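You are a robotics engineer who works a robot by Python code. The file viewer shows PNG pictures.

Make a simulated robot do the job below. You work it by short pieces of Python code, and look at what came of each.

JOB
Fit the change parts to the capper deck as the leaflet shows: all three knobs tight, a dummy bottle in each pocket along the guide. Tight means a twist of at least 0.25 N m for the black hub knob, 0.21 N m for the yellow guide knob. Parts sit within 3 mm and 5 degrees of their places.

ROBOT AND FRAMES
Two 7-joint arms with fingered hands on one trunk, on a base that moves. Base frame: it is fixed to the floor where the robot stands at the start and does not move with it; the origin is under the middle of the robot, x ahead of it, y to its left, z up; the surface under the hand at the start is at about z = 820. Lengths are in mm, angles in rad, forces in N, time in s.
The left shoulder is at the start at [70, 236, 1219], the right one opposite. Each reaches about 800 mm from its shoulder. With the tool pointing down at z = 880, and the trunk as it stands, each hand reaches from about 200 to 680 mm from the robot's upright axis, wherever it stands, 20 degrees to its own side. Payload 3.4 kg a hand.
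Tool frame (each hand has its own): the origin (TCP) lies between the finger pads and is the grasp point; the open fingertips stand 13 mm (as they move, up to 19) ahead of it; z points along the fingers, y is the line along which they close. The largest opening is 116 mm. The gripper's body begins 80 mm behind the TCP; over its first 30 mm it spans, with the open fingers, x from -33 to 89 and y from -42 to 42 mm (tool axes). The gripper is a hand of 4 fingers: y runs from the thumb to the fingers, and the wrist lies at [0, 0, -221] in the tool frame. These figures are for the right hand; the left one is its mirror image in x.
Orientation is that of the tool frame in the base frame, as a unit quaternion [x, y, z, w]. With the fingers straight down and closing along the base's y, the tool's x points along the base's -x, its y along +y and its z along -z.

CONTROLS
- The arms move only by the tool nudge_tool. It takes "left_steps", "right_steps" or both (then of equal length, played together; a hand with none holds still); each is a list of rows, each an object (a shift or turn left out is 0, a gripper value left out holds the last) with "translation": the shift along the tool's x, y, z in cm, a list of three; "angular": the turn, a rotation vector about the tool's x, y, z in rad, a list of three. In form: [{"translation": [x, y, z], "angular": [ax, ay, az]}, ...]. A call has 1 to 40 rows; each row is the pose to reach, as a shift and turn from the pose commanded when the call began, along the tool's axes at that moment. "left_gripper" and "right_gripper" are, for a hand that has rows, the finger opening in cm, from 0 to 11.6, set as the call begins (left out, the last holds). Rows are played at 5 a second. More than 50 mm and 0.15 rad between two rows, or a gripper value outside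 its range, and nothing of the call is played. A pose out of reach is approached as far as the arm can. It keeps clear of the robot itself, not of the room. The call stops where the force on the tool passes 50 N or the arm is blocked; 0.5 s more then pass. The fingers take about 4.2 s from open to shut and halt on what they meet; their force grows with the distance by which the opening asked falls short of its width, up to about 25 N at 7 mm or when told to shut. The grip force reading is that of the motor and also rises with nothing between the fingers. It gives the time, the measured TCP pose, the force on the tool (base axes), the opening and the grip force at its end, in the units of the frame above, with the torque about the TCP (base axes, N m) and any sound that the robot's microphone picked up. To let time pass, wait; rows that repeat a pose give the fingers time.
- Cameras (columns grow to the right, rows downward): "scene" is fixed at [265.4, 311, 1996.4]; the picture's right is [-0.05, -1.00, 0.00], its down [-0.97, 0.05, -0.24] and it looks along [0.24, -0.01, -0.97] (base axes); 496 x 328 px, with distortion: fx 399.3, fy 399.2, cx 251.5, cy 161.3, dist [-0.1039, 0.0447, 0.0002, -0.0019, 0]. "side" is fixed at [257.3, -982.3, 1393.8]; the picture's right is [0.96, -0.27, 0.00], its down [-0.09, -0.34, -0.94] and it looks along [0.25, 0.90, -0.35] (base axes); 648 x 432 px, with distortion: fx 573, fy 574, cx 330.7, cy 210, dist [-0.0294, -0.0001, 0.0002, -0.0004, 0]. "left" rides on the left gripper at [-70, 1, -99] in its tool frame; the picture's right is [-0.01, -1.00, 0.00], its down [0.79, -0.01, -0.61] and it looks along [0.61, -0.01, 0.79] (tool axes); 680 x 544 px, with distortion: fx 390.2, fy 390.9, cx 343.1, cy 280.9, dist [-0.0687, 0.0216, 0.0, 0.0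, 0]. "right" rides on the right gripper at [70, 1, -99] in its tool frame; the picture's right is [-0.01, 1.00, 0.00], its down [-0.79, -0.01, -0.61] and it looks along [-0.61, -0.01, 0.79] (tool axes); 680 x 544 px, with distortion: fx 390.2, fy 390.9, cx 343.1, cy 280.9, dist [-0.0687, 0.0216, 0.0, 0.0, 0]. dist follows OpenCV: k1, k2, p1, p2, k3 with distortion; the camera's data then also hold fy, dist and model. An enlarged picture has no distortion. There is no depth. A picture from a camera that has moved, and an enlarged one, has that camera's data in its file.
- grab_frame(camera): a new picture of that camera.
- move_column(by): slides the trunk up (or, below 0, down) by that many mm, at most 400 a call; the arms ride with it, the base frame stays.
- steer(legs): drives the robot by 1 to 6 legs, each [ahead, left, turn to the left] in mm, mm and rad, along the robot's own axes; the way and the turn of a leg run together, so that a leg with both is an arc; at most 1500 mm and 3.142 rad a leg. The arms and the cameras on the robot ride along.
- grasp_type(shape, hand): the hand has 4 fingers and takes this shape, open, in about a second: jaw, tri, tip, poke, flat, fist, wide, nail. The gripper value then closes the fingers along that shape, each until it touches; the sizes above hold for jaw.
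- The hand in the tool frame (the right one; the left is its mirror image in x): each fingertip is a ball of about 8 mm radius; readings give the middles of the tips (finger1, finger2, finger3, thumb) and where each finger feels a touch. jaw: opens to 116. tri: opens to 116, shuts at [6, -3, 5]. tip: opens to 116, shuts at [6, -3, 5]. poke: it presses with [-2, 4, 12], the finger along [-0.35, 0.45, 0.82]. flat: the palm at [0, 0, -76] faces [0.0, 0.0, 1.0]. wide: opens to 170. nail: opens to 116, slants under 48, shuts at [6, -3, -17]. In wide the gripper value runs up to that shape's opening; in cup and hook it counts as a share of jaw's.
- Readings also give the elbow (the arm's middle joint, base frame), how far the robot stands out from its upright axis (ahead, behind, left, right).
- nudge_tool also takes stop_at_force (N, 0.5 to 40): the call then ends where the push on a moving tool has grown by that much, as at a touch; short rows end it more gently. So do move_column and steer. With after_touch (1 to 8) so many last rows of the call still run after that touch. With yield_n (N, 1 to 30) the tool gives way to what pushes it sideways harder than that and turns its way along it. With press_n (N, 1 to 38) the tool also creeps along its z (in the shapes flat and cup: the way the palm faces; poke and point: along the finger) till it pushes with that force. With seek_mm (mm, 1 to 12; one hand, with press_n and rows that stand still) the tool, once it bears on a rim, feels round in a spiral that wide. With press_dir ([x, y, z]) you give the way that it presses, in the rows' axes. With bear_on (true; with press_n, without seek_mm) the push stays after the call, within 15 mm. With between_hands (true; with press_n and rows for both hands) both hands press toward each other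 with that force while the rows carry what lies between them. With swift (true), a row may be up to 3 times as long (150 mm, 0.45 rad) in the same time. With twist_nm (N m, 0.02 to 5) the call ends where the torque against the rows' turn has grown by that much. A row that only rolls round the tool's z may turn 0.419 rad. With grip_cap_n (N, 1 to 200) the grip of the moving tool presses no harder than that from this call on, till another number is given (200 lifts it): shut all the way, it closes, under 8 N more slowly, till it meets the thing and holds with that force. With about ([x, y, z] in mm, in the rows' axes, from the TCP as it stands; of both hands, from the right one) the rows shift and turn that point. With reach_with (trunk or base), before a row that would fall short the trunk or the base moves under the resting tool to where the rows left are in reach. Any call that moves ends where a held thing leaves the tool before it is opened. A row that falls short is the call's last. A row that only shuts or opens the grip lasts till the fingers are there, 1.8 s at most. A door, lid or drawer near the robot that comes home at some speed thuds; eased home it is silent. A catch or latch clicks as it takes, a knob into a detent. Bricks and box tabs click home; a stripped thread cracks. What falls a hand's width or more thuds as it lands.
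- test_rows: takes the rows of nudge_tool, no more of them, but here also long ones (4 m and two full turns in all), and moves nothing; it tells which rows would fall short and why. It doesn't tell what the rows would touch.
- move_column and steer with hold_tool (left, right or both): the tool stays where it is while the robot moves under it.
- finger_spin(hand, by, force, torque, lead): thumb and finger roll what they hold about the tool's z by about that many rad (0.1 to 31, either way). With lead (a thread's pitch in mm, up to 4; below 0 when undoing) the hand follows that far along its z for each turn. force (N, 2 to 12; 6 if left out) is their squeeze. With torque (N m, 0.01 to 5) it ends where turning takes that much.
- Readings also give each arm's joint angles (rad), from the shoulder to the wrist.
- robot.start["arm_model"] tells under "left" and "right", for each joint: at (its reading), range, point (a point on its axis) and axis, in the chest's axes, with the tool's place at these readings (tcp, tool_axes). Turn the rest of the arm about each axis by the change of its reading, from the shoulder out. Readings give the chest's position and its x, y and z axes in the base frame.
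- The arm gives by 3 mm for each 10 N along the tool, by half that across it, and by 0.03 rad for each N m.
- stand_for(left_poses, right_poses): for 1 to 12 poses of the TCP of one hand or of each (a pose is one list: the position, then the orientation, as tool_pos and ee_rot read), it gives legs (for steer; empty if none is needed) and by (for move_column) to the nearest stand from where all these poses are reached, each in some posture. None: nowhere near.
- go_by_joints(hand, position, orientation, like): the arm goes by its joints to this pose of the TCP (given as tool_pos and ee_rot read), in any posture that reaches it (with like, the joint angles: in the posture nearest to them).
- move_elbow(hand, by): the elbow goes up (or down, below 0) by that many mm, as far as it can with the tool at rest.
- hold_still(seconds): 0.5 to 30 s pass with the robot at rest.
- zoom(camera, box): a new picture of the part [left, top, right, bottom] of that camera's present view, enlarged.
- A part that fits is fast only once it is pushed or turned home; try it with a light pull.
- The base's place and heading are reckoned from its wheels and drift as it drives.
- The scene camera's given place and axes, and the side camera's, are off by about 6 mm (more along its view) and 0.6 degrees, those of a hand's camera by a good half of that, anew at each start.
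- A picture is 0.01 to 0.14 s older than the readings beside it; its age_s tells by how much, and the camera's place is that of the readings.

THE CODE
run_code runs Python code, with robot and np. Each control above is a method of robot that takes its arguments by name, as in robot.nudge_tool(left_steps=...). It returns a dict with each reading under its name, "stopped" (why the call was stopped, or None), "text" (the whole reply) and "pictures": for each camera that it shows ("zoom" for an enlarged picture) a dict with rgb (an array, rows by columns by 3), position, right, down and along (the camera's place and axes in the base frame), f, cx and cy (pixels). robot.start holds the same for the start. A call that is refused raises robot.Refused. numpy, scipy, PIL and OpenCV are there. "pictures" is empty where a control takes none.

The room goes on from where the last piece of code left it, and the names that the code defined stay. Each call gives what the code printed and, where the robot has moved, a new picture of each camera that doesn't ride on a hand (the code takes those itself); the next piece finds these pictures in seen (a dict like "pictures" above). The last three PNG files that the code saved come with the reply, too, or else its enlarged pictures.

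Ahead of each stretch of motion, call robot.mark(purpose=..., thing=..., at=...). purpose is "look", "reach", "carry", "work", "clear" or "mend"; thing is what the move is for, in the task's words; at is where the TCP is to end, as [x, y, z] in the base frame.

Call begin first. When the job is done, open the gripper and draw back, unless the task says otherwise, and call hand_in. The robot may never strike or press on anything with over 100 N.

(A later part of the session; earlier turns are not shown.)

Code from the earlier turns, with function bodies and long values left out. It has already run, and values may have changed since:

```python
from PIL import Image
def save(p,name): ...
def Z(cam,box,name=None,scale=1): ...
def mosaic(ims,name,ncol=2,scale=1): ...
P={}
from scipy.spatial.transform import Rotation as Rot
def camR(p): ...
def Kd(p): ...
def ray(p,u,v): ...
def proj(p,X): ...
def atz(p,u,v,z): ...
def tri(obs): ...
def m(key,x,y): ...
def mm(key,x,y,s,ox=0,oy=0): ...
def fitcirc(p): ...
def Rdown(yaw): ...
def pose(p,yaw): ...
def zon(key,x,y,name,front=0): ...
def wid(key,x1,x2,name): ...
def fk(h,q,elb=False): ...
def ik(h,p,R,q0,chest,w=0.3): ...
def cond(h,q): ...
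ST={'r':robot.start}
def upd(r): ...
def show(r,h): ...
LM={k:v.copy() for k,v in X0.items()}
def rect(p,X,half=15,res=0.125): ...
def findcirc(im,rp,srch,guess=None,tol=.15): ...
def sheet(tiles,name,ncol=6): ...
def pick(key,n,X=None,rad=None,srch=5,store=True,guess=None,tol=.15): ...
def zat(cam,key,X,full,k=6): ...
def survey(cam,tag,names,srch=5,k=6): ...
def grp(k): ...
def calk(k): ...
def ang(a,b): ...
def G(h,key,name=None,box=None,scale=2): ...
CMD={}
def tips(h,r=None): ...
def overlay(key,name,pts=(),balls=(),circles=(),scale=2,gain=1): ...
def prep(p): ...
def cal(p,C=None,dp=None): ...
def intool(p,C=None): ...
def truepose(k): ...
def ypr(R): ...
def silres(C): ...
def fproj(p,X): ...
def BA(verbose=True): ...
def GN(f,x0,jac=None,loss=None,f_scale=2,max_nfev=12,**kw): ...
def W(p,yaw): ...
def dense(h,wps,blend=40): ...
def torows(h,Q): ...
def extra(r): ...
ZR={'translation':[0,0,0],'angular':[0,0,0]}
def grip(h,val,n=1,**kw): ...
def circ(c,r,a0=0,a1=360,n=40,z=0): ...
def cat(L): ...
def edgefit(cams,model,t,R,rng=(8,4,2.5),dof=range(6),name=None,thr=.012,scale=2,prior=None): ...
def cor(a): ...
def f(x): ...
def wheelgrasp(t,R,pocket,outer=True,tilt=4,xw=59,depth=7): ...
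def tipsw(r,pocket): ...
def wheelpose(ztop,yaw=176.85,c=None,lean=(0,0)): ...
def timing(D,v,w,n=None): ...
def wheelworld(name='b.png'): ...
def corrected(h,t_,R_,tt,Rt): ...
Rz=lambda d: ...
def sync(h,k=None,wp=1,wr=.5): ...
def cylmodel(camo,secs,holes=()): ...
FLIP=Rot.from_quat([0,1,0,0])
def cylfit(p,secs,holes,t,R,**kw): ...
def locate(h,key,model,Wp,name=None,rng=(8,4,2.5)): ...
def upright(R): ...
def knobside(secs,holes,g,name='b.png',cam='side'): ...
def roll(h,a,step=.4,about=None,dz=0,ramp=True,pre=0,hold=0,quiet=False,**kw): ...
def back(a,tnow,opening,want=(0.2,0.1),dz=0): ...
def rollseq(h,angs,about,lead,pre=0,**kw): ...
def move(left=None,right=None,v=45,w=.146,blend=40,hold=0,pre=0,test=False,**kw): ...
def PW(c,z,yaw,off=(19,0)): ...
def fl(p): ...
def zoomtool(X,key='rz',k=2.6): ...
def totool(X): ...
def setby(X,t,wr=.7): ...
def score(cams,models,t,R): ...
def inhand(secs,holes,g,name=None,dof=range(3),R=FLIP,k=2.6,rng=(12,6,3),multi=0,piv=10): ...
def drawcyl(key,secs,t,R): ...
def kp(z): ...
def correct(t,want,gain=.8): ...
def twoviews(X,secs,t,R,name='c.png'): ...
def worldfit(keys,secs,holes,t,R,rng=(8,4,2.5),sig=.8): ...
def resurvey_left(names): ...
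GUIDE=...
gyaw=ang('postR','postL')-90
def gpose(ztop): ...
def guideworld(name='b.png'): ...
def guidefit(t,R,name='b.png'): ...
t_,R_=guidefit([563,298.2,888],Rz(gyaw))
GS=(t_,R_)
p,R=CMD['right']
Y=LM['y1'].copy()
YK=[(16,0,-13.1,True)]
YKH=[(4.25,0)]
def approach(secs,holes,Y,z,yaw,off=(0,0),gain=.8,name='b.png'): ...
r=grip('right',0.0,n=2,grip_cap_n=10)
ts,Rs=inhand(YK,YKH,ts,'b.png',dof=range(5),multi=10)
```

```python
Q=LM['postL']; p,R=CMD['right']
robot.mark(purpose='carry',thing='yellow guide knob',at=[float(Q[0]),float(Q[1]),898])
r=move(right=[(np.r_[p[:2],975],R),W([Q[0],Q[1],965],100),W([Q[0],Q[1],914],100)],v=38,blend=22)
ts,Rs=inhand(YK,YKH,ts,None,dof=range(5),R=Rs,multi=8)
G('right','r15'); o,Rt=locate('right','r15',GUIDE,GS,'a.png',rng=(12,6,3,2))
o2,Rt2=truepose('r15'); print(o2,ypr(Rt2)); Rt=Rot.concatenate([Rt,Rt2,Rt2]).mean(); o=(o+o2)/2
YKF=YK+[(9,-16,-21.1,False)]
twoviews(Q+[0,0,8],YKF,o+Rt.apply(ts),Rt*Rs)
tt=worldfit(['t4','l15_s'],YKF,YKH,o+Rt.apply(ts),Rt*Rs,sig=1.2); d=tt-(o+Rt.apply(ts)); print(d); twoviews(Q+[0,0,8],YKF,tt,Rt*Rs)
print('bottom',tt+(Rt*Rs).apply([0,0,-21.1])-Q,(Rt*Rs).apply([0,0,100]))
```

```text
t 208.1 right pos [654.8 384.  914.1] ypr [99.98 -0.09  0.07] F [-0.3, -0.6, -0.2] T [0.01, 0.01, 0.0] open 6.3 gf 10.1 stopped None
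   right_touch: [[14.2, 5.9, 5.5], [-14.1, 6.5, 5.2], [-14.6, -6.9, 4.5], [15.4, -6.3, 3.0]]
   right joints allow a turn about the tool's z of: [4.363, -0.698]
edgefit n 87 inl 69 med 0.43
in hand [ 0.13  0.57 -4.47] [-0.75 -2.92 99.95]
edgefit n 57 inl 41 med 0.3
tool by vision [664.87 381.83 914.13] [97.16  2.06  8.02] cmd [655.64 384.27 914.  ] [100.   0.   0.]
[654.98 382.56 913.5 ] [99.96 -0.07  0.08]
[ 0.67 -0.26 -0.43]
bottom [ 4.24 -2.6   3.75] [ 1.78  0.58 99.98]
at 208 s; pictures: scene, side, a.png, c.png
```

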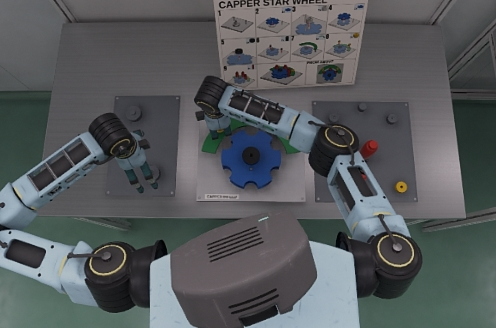

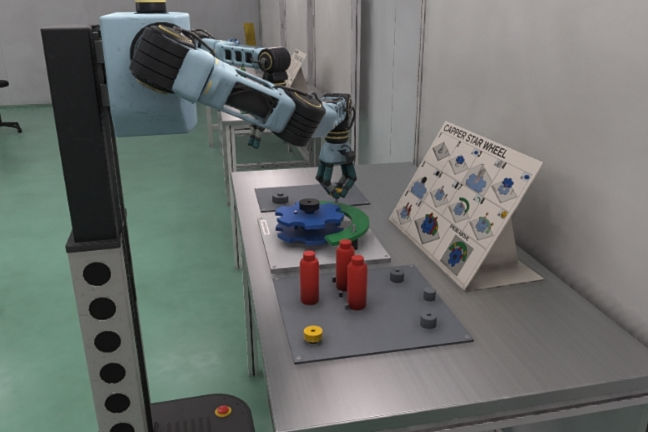

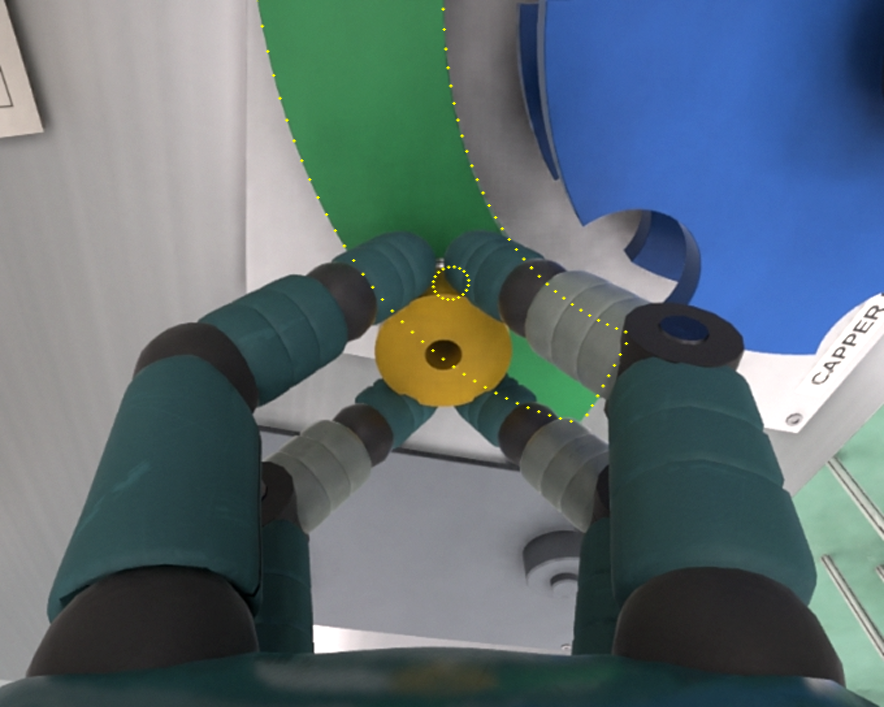

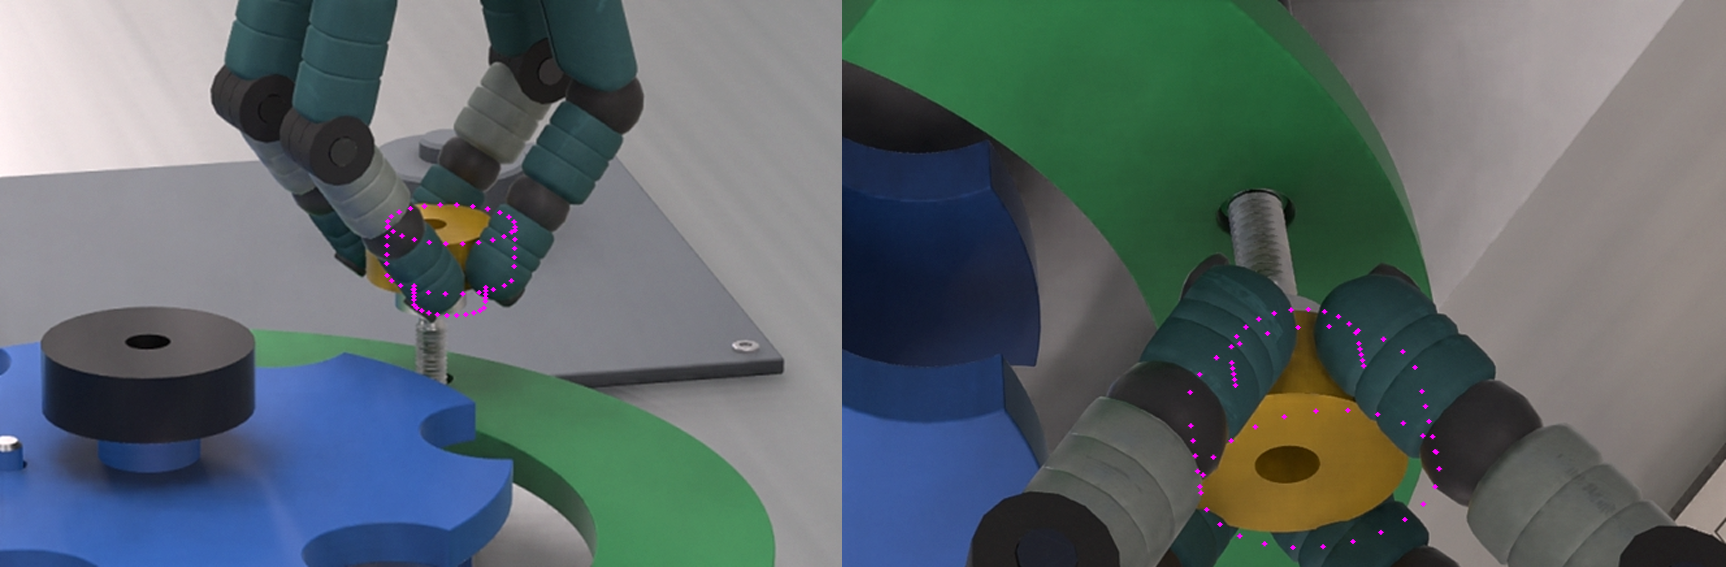

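```python
NL=[20]
def relocate_left(names=('pin','deckFL','deckNL')):
    NL[0]+=1; tag='l%d'%NL[0]; T=survey('left',tag,list(names),2.5,k=5); return tag,T
def twoviews(X,secs,t,R,tag,name='c.png',holes=()):
    a=drawcyl('t4',secs,t,R); b=drawcyl(tag+'_s',secs,t,R); Image.fromarray(np.hstack([a,b[:a.shape[0]]])).save(name)
def knobworld(key,Q,names):
    tag,T=relocate_left(); T+=survey('right',key,names,4,k=4); BA(False); o,Rt=truepose(key); top=o+Rt.apply(ts)
    zat('side','t4',Q+[0,0,10],P['t0'],8); zat('left',tag+'_s',Q+[0,0,10],P[tag],5)
    a=pick('t4','y1',X=top,srch=3,store=False); b=pick(tag+'_s','y1',X=top,srch=3,store=False); sheet(T+[a[0],b[0]],'a.png',8)
    X,e=tri([(calk('t4'),*a[3]),(calk(tag+'_s'),*b[3])]); print('top by hand cam',top,'by others',X,e); return o,Rt,top,X,tag
o,Rt,top,X,tag=knobworld('r15',Q,['deckNL'])
twoviews(Q,YKF,X,Rt*Rs,tag); print('bottom',X+(Rt*Rs).apply([0,0,-21.1])-LM['postL'],(Rt*Rs).apply([0,0,100]))
inhand(YK,YKH,ts,'b.png',dof=range(5),multi=10);
```

```text
rms 0.58 [('r0b', 'b3', 2.7), ('D1_b3', 'b3', 1.7), ('s1', 'postR', 1.4)]
top by hand cam [654.84 382.71 917.88] by others [654.94 383.1  917.72] [0.23 0.23]
bottom [-0.09 -0.82  3.63] [-2.62 -1.34 99.96]
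edgefit n 89 inl 70 med 0.46
in hand [ 0.07  0.54 -4.37] [-0.83 -2.68 99.96]
at 208 s; pictures: a.png, c.png, b.png
```

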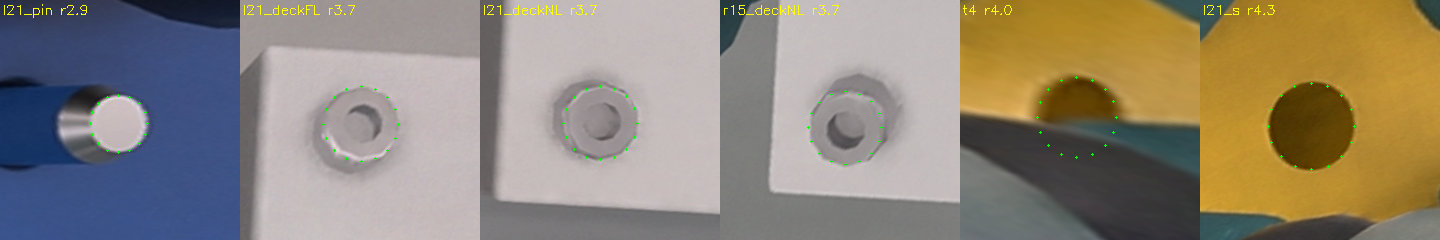

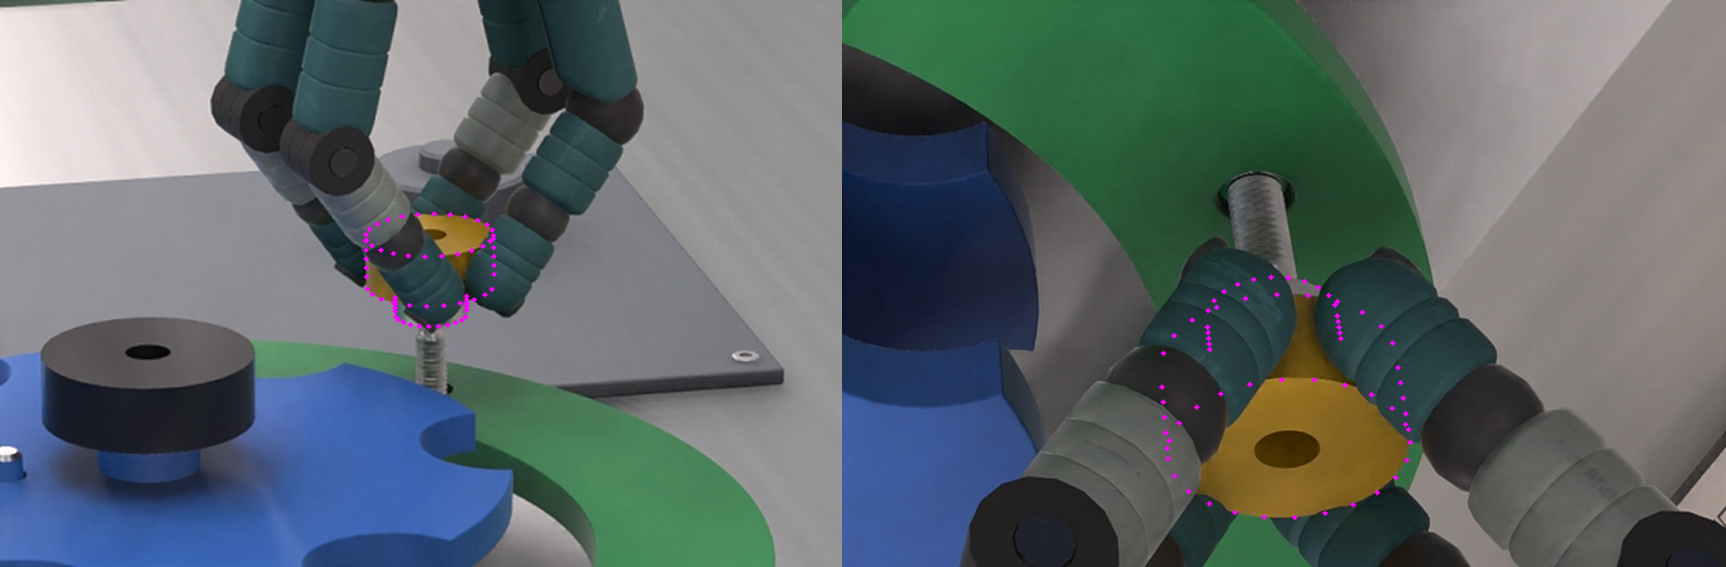

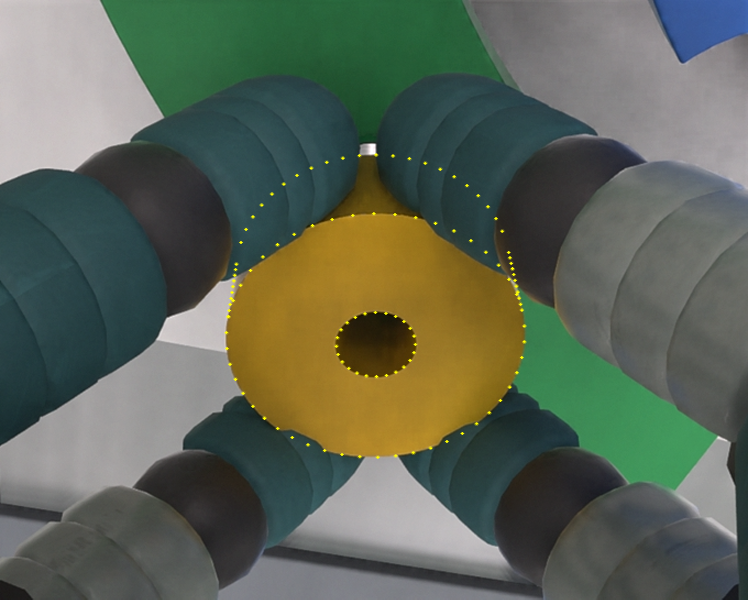

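```python
def halftilt(Rs): return Rot.from_rotvec(.5*(Rs*FLIP.inv()).as_rotvec())*FLIP
Rh=halftilt(Rs); CMD['right']=(o+.7*(X-top),Rt); Rk=upright(Rt*Rh)*Rt; bt=ts+Rh.apply([0,0,-21.1]); Q=LM['postL']
r=move(right=[kp(895),kp(878)],v=2,blend=.5,stop_at_force=3)
ts,Rs=inhand(YK,YKH,ts,'b.png',dof=range(5),R=Rs,multi=8)
def knobz(Q,z,name='c.png'):
    X=np.r_[Q[:2],z]; zat('side','t4',X-[0,0,8],P['t0'],8); zat('left',tag+'_s',X-[0,0,8],P[tag],5)
    a=pick(tag+'_s','y1',X=X,srch=5,store=False); o_,r_=ray(calk(tag+'_s'),*a[3]); t=((Q[:2]-o_[:2])@r_[:2])/(r_[:2]@r_[:2]); Y=o_+t*r_
    print('knob top (left cam)',Y-np.r_[Q[:2],0],'r',round(a[2],1))
    if name: twoviews(Q,YKF,Y,Rot.identity(),tag,name)
    return Y[2]
def zat(cam,key,X,full,k=6):
    uv=proj(cal(full),X)[0]; H_,W_=full['rgb'].shape[:2]
    if not(4<uv[0]<W_-4 and 4<uv[1]<H_-4): return None
    w,h=W_/k,H_/k; x0=np.clip(uv[0]-w/2,0,W_-w); y0=np.clip(uv[1]-h/2,0,H_-h); p=G(cam,key,box=[x0,y0,x0+w,y0+h])
    if cam=='left':
        for a in('position','right','down','along','tool'): p[a]=full[a]
    return p
kz=knobz(Q,r['right_tool_pos'][2]+4.4)
```

```text
t 210.9 right pos [656.2 383.8 897.1] ypr [99.91  0.41  0.85] F [-0.9, -2.5, -0.1] T [0.02, 0.02, 0.03] open 6.5 gf 9.9 stopped stopped in row 11 (right hand): the force on the tool changed by as much as was asked; the commanded pose now lies on the row's line, as far along as the tool got
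   right_touch: [[14.3, 5.9, 4.2], [-14.3, 6.8, 3.9], [-13.7, -5.6, 3.8], [15.7, -6.3, 2.8]]
   right joints allow a turn about the tool's z of: [4.189, -0.698]
   stopped in row 11 (right hand): the force on the tool changed by as much as was asked; the commanded pose now lies on the row's line, as far along as the tool got
edgefit n 87 inl 62 med 0.48
in hand [ 0.34  0.6  -4.76] [-0.88 -1.79 99.98]
knob top (left cam) [  0.2    0.1  902.23] r 4.3
at 211 s; pictures: scene, side, b.png, c.png
```

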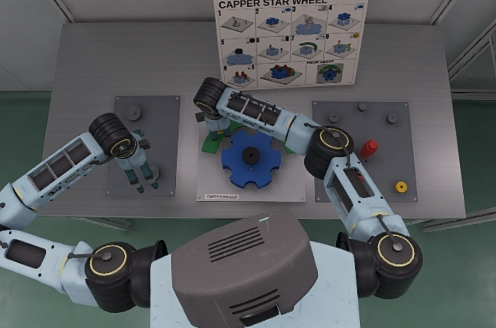

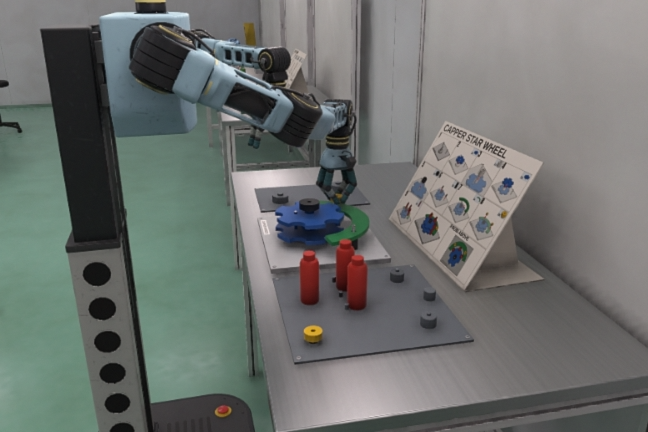

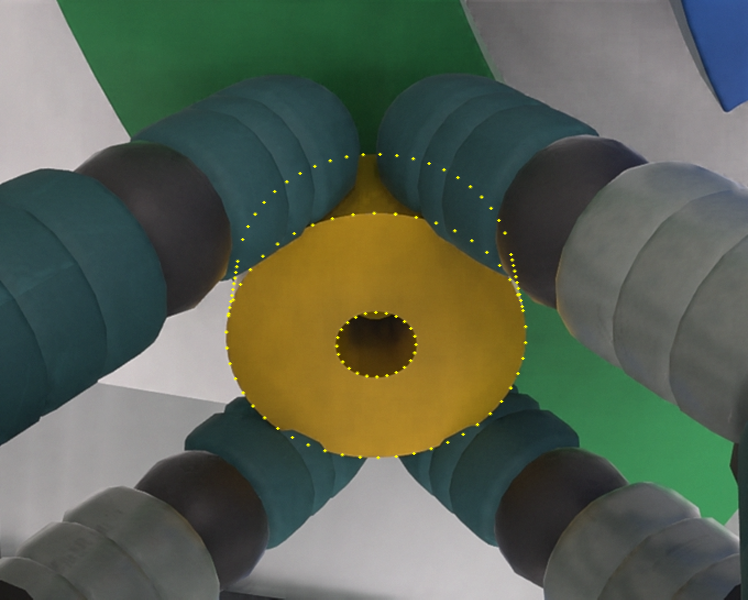

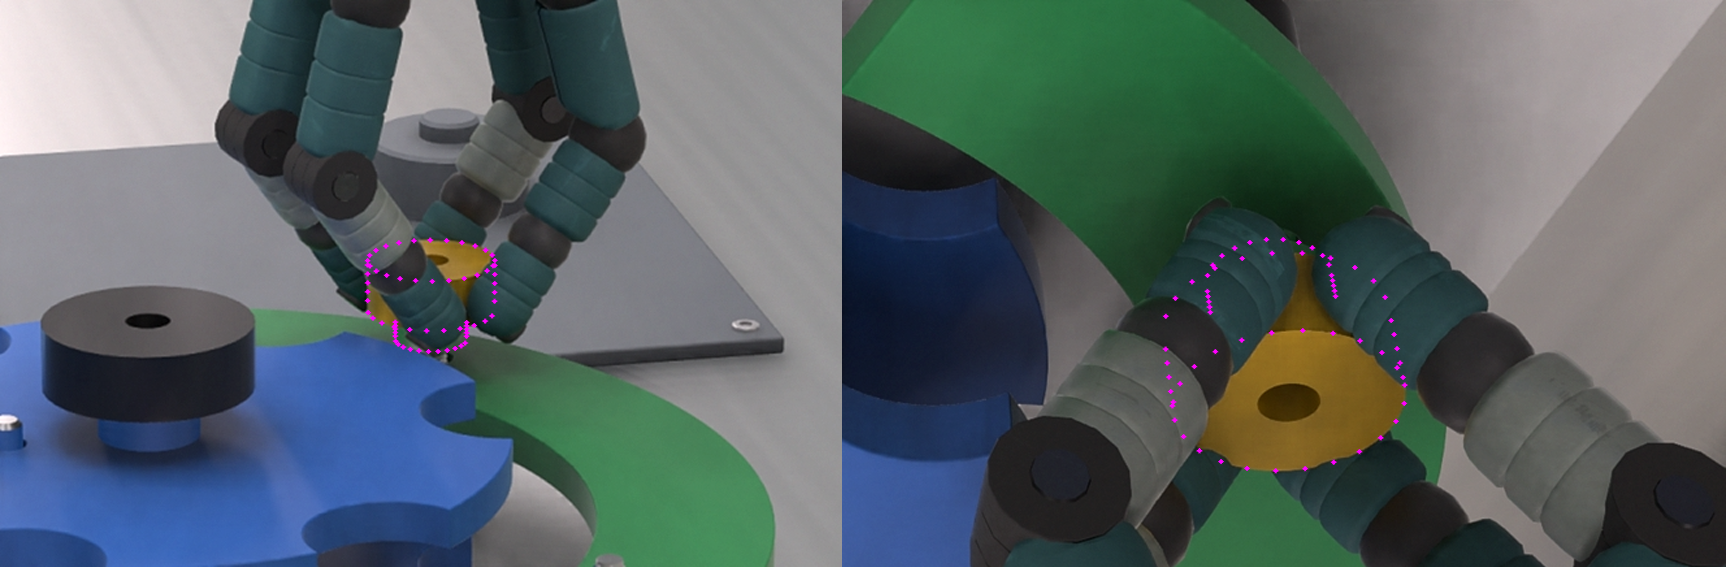

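```python
print(r['right_joint angles'])
print(robot.test_rows(right_steps=[{'translation':[0,0,0],'angular':[0,0,float(a)]} for a in np.linspace(.4,4.8,12)])['text'])
k125=1.25/2/np.pi
robot.mark(purpose='work',thing='yellow guide knob',at=[float(Q[0]),float(Q[1]),894])
r=roll('right',4.1,about=[ts[0]-.25,ts[1]-.2,0],press_n=2,twist_nm=.25); print(r['right_joint angles'],r['right_elbow'])
ts,Rs=inhand(YK,YKH,ts,'b.png',multi=6)
kz=knobz(Q,kz-.8)
```

```text
[1.073, -0.127, -1.398, 0.974, 1.038, -1.491, -2.243]
every row is in reach
right fingertips at the last pose, as now bent (base frame): [[675.0, 378.0, 894.0], [637.0, 374.0, 894.0], [636.0, 391.0, 894.0], [673.0, 396.0, 895.0]]
t 213.9 right pos [656.3 384.8 897.3] ypr [-134.97   -0.7    -0.41] F [2.1, -3.6, 0.2] T [0.04, -0.07, 0.04] open 5.9 gf 9.9 stopped None
   right_touch: [[14.3, 6.2, 4.4], [-14.8, 6.8, 4.9], [-15.0, -5.4, 4.1], [13.9, -5.8, 4.3]]
   right joints allow a turn about the tool's z of: [0.0, -4.887]
[0.747, -0.281, -0.82, 0.979, 0.375, -1.696, 1.614] [441.4, 169.9, 1111.3]
edgefit n 86 inl 66 med 0.38
in hand [ 0.28  0.63 -5.08] [  0.   0. 100.]
knob top (left cam) [ -0.43  -0.22 901.49] r 3.9
at 214 s; pictures: scene, side, b.png, c.png
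```

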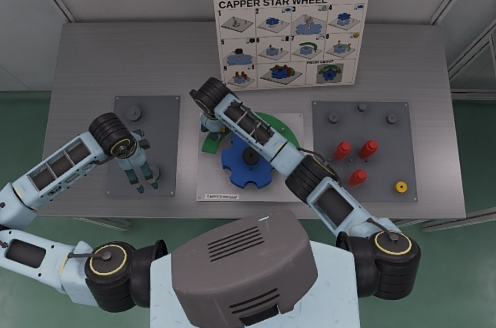

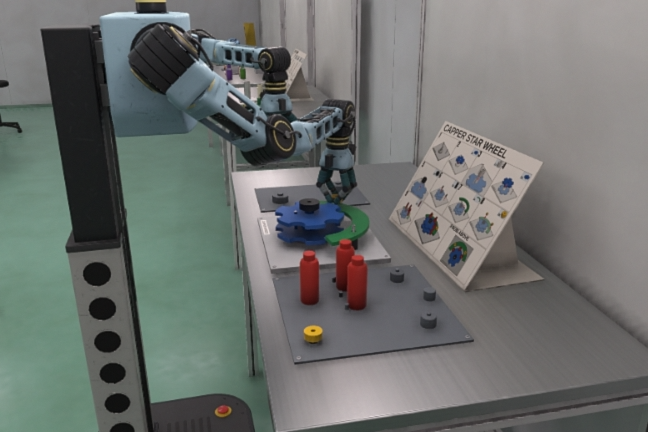

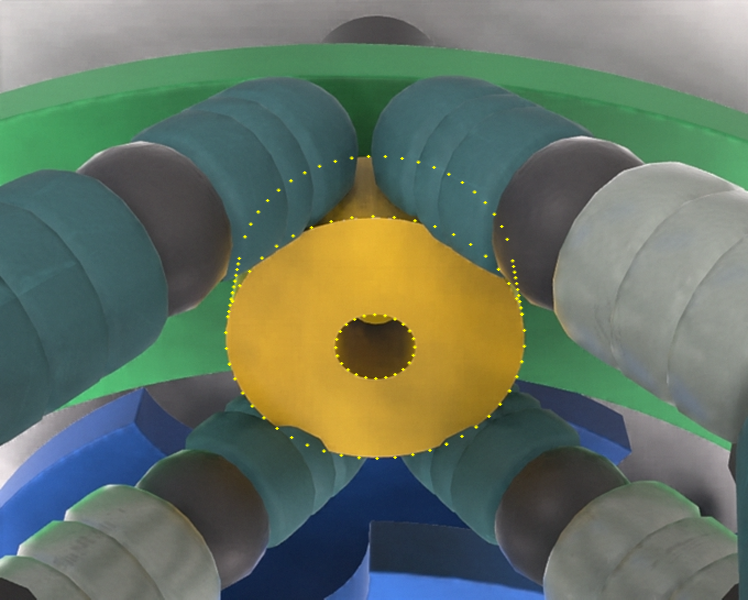

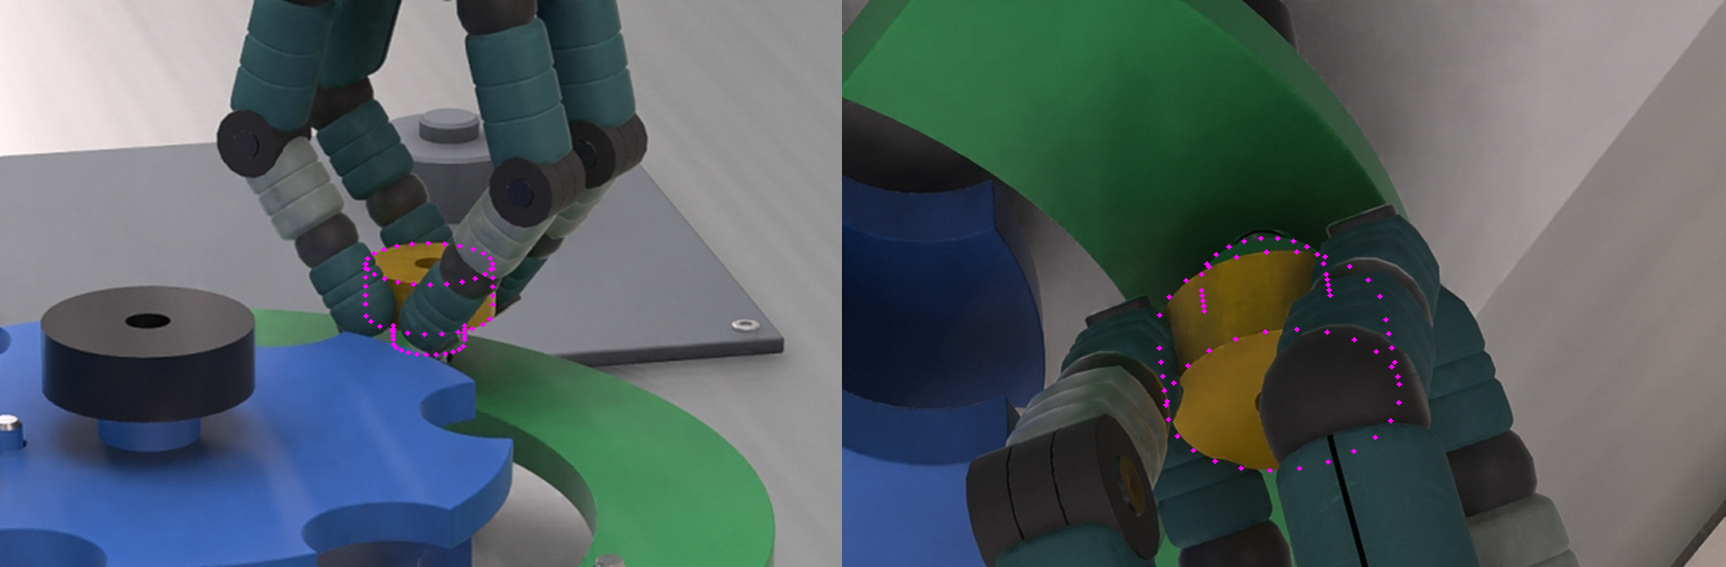

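```python
def back2(a,tnow,opening,want=(.25,.2,-3.6),level=False,step=.4):
    p,R=CMD['right']; Rm=Rot.from_quat(ST['r']['right_ee_rot'])
    C=Rot.identity()
    if level:
        Rm=Rot.concatenate([Rm,R]).mean(); C=Rm.inv()*upright(Rm*FLIP)*Rm; R=Rm
    F=Rm.inv().apply(ST['r']['right_ft_force']); tfree=np.array(tnow)+F*[.12,.12,.2]
    d=tfree-(C*Rot.from_rotvec([0,0,a])).apply(want)
    n=1; prof=lambda n:np.array([min(1,(i+1)/2,(n-i)/2) for i in range(n)])
    while prof(n).sum()*step<abs(a): n+=1
    u=np.cumsum(prof(n)); u/=u[-1]
    rows=[ZR]+([{'translation':[0,0,0],'angular':[float(x) for x in (C*Rot.from_rotvec([0,0,np.sign(a)*.06])).as_rotvec()]}] if level else [])
    rows+=[{'translation':[float(v) for v in d*x/10],'angular':[float(v) for v in ((C*Rot.from_rotvec([0,0,a*x])).as_rotvec() if level else [0,0,a*x])]} for x in u]
    r=upd(robot.nudge_tool(right_steps=rows,right_gripper=opening)); show(r,'right')
    if r['stopped'] or 'touch' in r['text']: extra(r)
    CMD['right']=(p+R.apply(d),R*C*Rot.from_rotvec([0,0,a])); return r
r=back2(-4.19,ts,1.9,level=True); print(r['right_fingertips'])
ts,_=inhand(YK,YKH,[.2,.2,-3.6],'a.png',multi=5); kz=knobz(Q,kz)
```

```text
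t 217.9 right pos [656.5 385.9 898.7] ypr [105.11   0.16   0.02] F [-0.5, 0.2, -0.1] T [0.01, 0.01, -0.01] open 19.5 gf 0.1 stopped None
[[19.0, 19.0, 3.7], [-18.9, 17.1, 2.8], [-19.4, -18.3, 5.2], [19.0, -17.5, 5.1]]
edgefit n 108 inl 97 med 0.25
in hand [ 1.71  1.01 -3.71] [  0.   0. 100.]
knob top (left cam) [ -0.    -0.   901.54] r 4.3
at 218 s; pictures: scene, side, a.png, c.png
```

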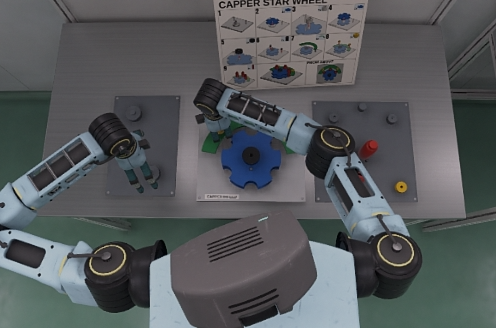

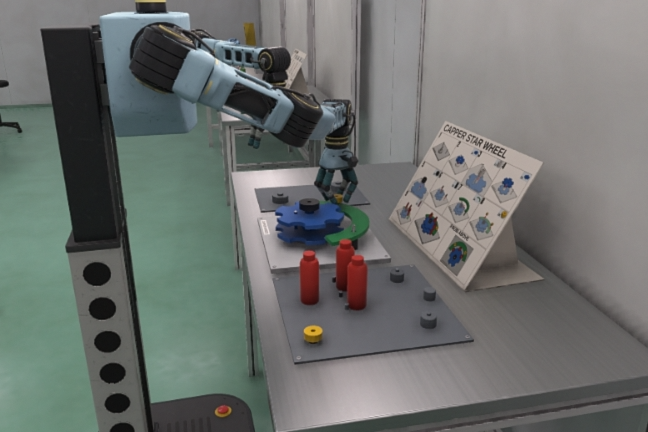

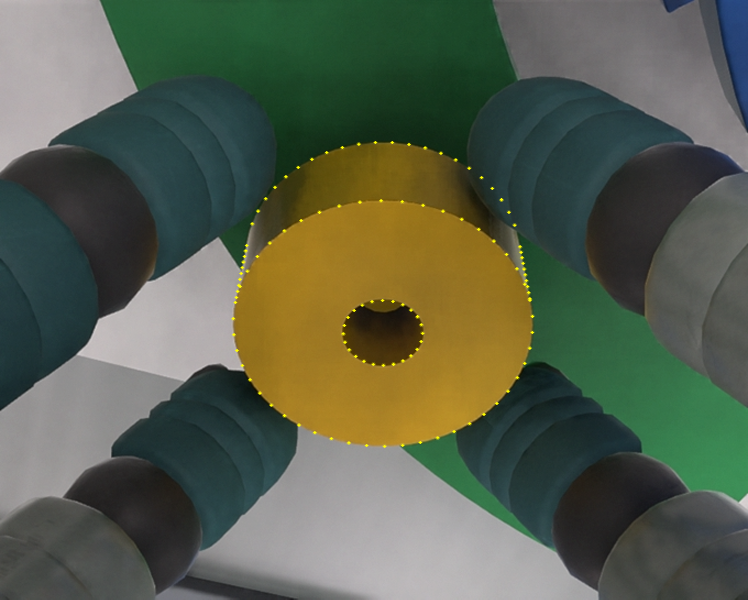

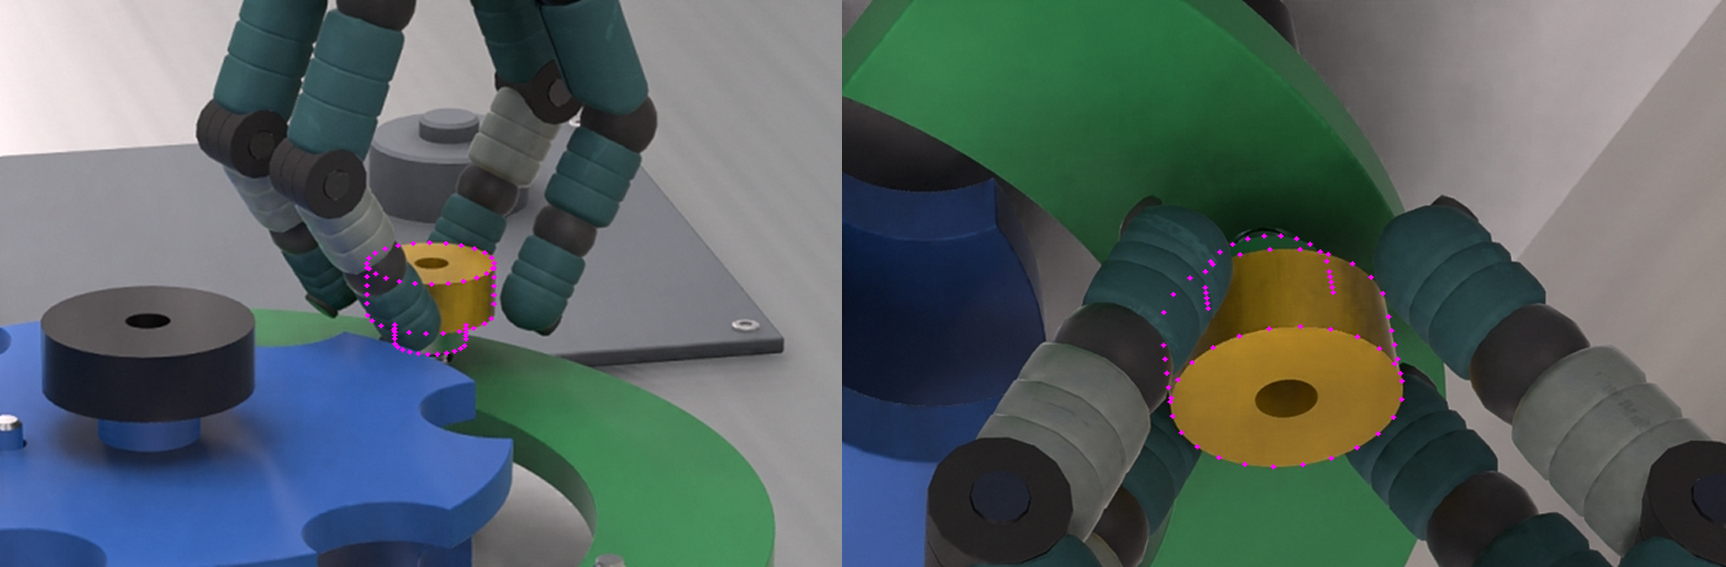

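```python
def stroke(angs,tnow,lead,cap=10,tw_=.2,gain=.8):
    c=np.array([.25,.2,0]); d=gain*(np.array(tnow)-c); d[2]=0
    rows=[{'translation':[float(v) for v in (d+[0,0,a*lead])/10],'angular':[0,0,float(a)]} for a in [0,0,0,0]+list(angs)]
    y0=ypr(Rot.from_quat(ST['r']['right_ee_rot']))[0]
    r=upd(robot.nudge_tool(right_steps=rows,right_gripper=0.0,grip_cap_n=cap,twist_nm=tw_)); show(r,'right'); a=angs[-1]
    if r['stopped'] or 'sound' in r['text']: extra(r)
    if r['stopped']: a=(np.radians(y0-ypr(Rot.from_quat(r['right_ee_rot']))[0])+.1)%(2*np.pi)-.1; print('turned',a)
    p,R=CMD['right']; CMD['right']=(p+R.apply(d+[0,0,a*lead]),R*Rot.from_rotvec([0,0,a])); return r
FULL=np.cumsum([.2]+[.41]*11+[.2])
r=stroke(FULL,ts,k125); print(r['right_joint angles'],r['right_elbow'])
ts,_=inhand(YK,YKH,[.2,.2,-3.8],'a.png',multi=5)
if not r['stopped']:
    r=back2(-FULL[-1],ts,1.9); ts,_=inhand(YK,YKH,[.2,.2,-3.6],multi=5); kz=knobz(Q,kz-1)
```

```text
t 221.9 right pos [655.9 383.7 896.8] ypr [-176.22    0.      0.  ] F [-3.2, 2.7, -0.3] T [0.02, 0.01, 0.04] open 5.5 gf 9.8 stopped None
[0.728, -0.274, -0.812, 1.007, 0.354, -1.696, 2.334] [443.5, 166.2, 1108.1]
edgefit n 95 inl 75 med 0.39
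in hand [ 1.05  0.58 -4.78] [  0.   0. 100.]
t 226.9 right pos [656.8 383.7 897.6] ypr [105.11   0.12   0.34] F [0.5, -0.1, 0.0] T [-0.02, -0.02, 0.02] open 21.3 gf 0.0 stopped None
edgefit n 110 inl 99 med 0.35
in hand [ 0.26  1.35 -2.8 ] [  0.   0. 100.]
knob top (left cam) [ -0.    -0.   900.64] r 4.3
at 227 s; pictures: scene, side, a.png, c.png
```

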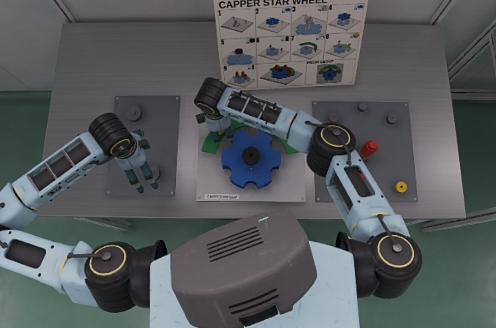

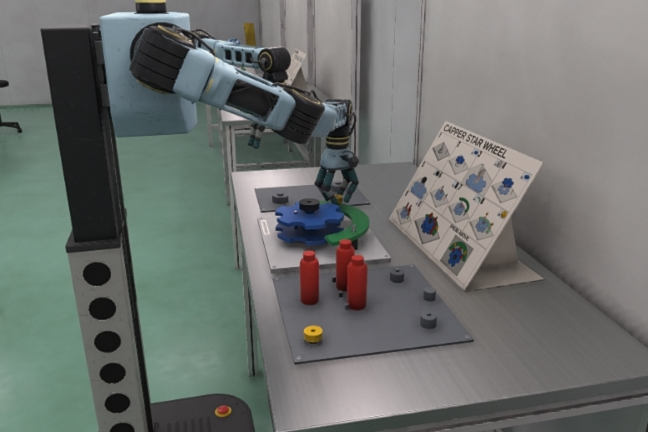

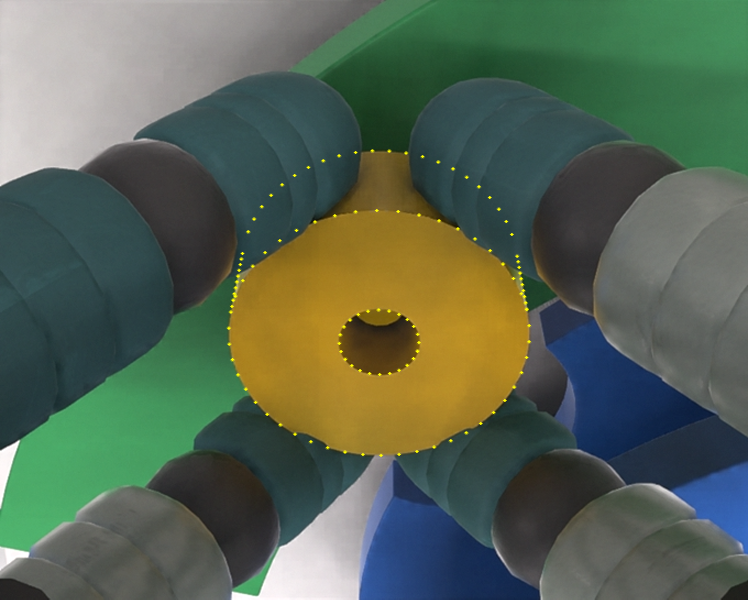

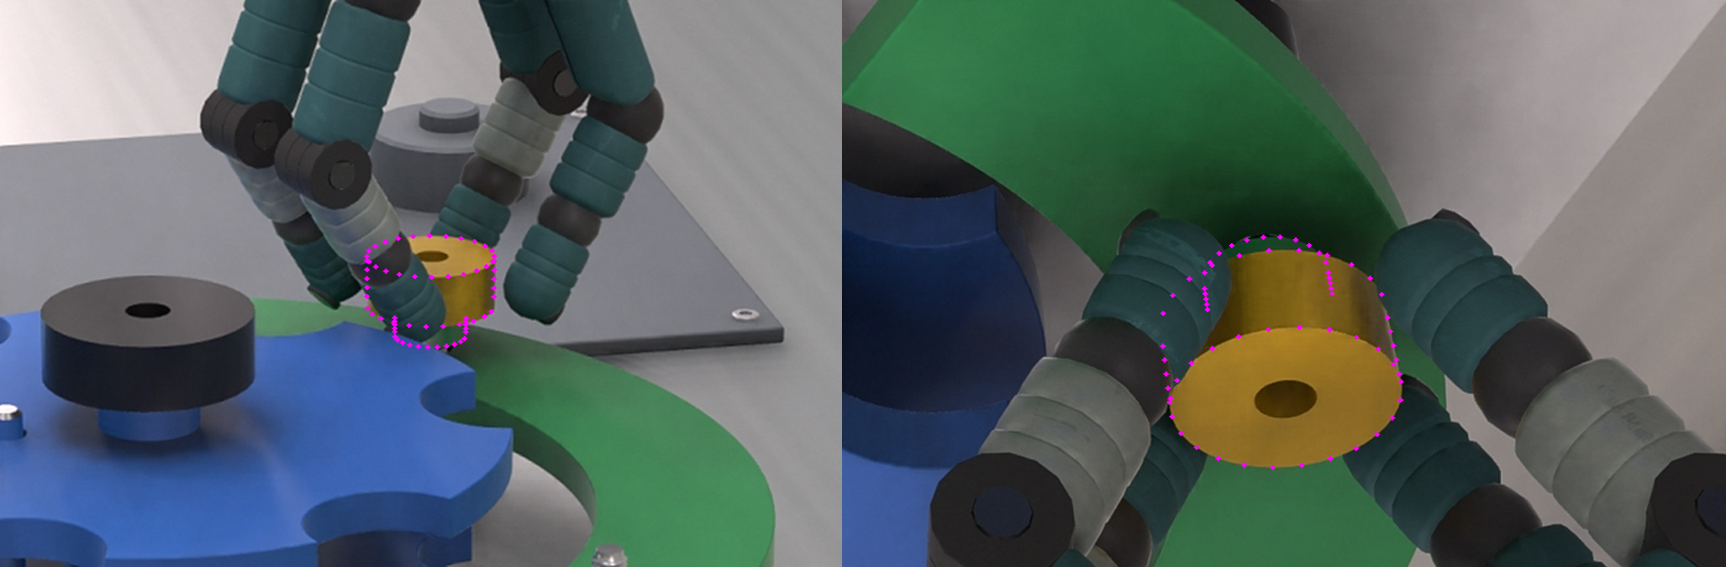

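```python
for i in range(2):
    r=stroke(FULL,ts,k125)
    ts,_=inhand(YK,YKH,[.2,.2,-3.8],'a.png',multi=5)
    if r['stopped']: break
    r=back2(-FULL[-1],ts,1.9,want=(.25,-.4,-4.2)); ts,_=inhand(YK,YKH,[.2,.2,-3.6],multi=5); kz=knobz(Q,kz-1)
```

```text
t 232.1 right pos [656.5 384.7 896.8] ypr [-176.22    0.12   -0.11] F [2.5, 1.2, 0.3] T [0.01, 0.01, 0.03] open 5.2 gf 9.9 stopped None
edgefit n 85 inl 66 med 0.4
in hand [-0.04  0.38 -3.19] [  0.   0. 100.]
t 236.2 right pos [656.  384.  896.9] ypr [105.21   0.34  -0.12] F [-0.9, 0.1, 0.2] T [0.0, 0.02, 0.0] open 20.3 gf 0.1 stopped None
edgefit n 112 inl 98 med 0.31
in hand [ 0.41  0.01 -3.61] [  0.   0. 100.]
knob top (left cam) [ -0.01  -0.01 899.63] r 4.3
t 240.9 right pos [655.8 384.3 895.5] ypr [-175.87    0.      0.  ] F [-0.4, -0.8, 1.0] T [0.0, 0.04, 0.03] open 7.3 gf 7.0 stopped None
edgefit n 92 inl 70 med 0.41
in hand [ 0.49 -0.08 -4.39] [  0.   0. 100.]
t 245.1 right pos [655.4 383.  895.2] ypr [105.21   0.12   0.34] F [-0.1, -0.6, 0.0] T [0.0, -0.01, 0.01] open 19.1 gf 0.1 stopped None
edgefit n 111 inl 95 med 0.32
in hand [ 0.08  0.11 -3.47] [  0.   0. 100.]
knob top (left cam) [ -0.   -0.  898.7] r 4.3
at 245 s; pictures: scene, side, a.png, c.png
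```

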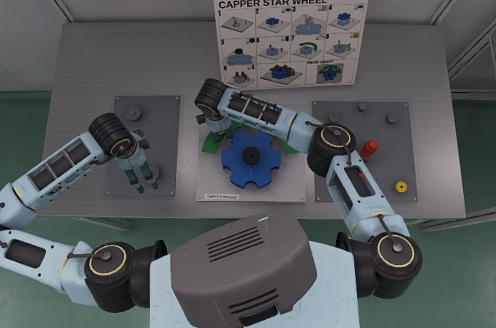

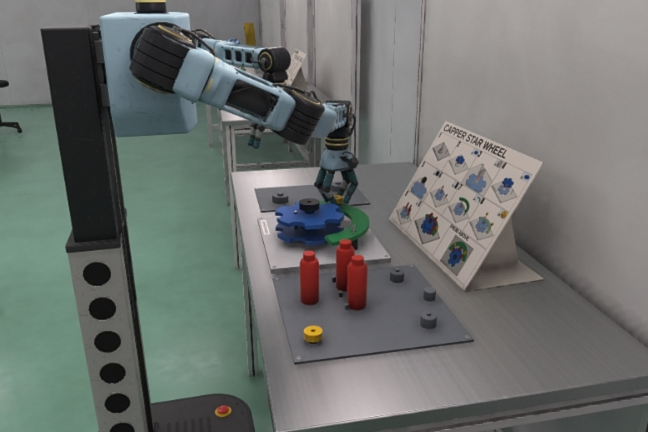

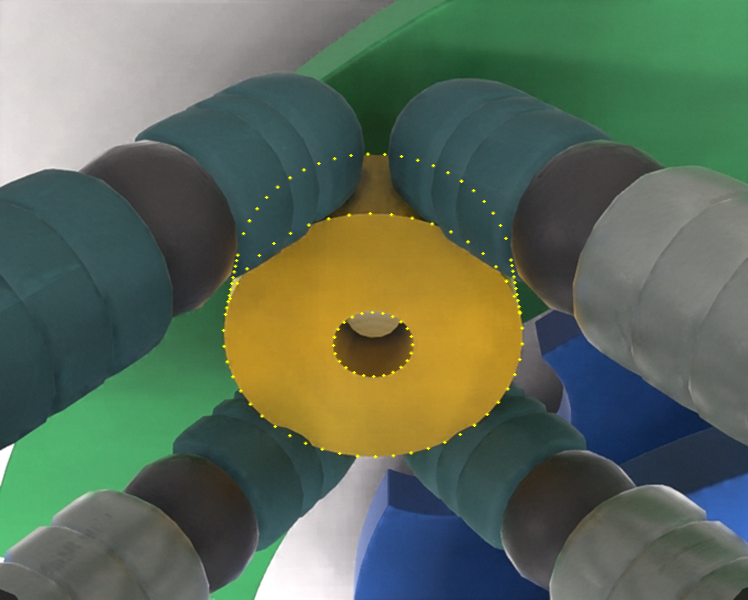

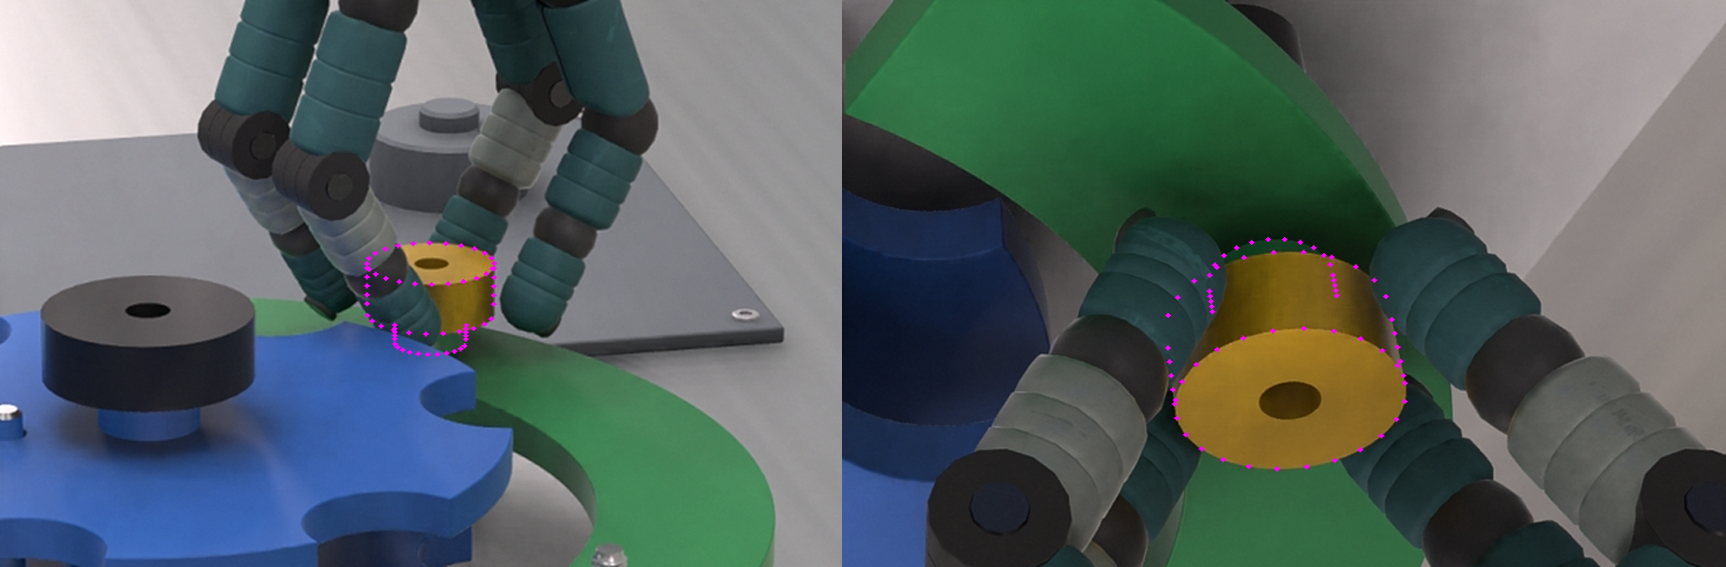

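```python
r=stroke(FULL,ts,k125,tw_=.15)
ts,_=inhand(YK,YKH,[.2,.2,-3.8],None,multi=5)
if not r['stopped']:
    r=back2(-3.4,ts,1.9,want=(.25,0,-4.2)); ts,_=inhand(YK,YKH,[.2,.2,-3.6],multi=5); kz=knobz(Q,kz-1)
    r=stroke(np.cumsum([.1]+[.15]*22),ts,k125,cap=14,tw_=.22)
    ts,_=inhand(YK,YKH,[.2,.2,-3.8],'a.png',multi=5)
```

```text
t 249.7 right pos [656.6 383.2 894.1] ypr [-176.22   -0.23   -0.01] F [2.1, 0.8, 0.0] T [-0.02, 0.04, 0.06] open 8.3 gf 10.0 stopped None
edgefit n 93 inl 76 med 0.32
in hand [ 0.17 -0.22 -4.35] [  0.   0. 100.]
t 252.8 right pos [656.9 383.4 895.3] ypr [18.75  0.24 -0.08] F [-0.5, -1.5, 0.6] T [0.01, 0.0, -0.01] open 19.1 gf 0.0 stopped None
edgefit n 108 inl 93 med 0.3
in hand [ 1.38  0.78 -3.85] [  0.   0. 100.]
knob top (left cam) [ -0.    -0.   897.79] r 4.3
t 258.4 right pos [655.2 382.5 894.4] ypr [-143.89   -0.32    0.26] F [0.4, -2.0, -0.1] T [0.0, 0.0, 0.11] open 7.1 gf 14.2 stopped stopped in row 24 (right hand): the torque grew by the amount asked; the commanded pose is now the measured one
   right_touch: [[13.8, 8.3, 3.0], [-12.9, 4.2, 4.7], [-14.3, -4.9, 4.7], [13.6, -8.0, 3.2]]
   right joints allow a turn about the tool's z of: [0.524, -5.061]
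   stopped in row 24 (right hand): the torque grew by the amount asked; the commanded pose is now the measured one
turned 2.8387189601743668
edgefit n 92 inl 70 med 0.4
in hand [ 1.15 -0.08 -4.59] [  0.   0. 100.]
at 258 s; pictures: scene, side, c.png, a.png
```

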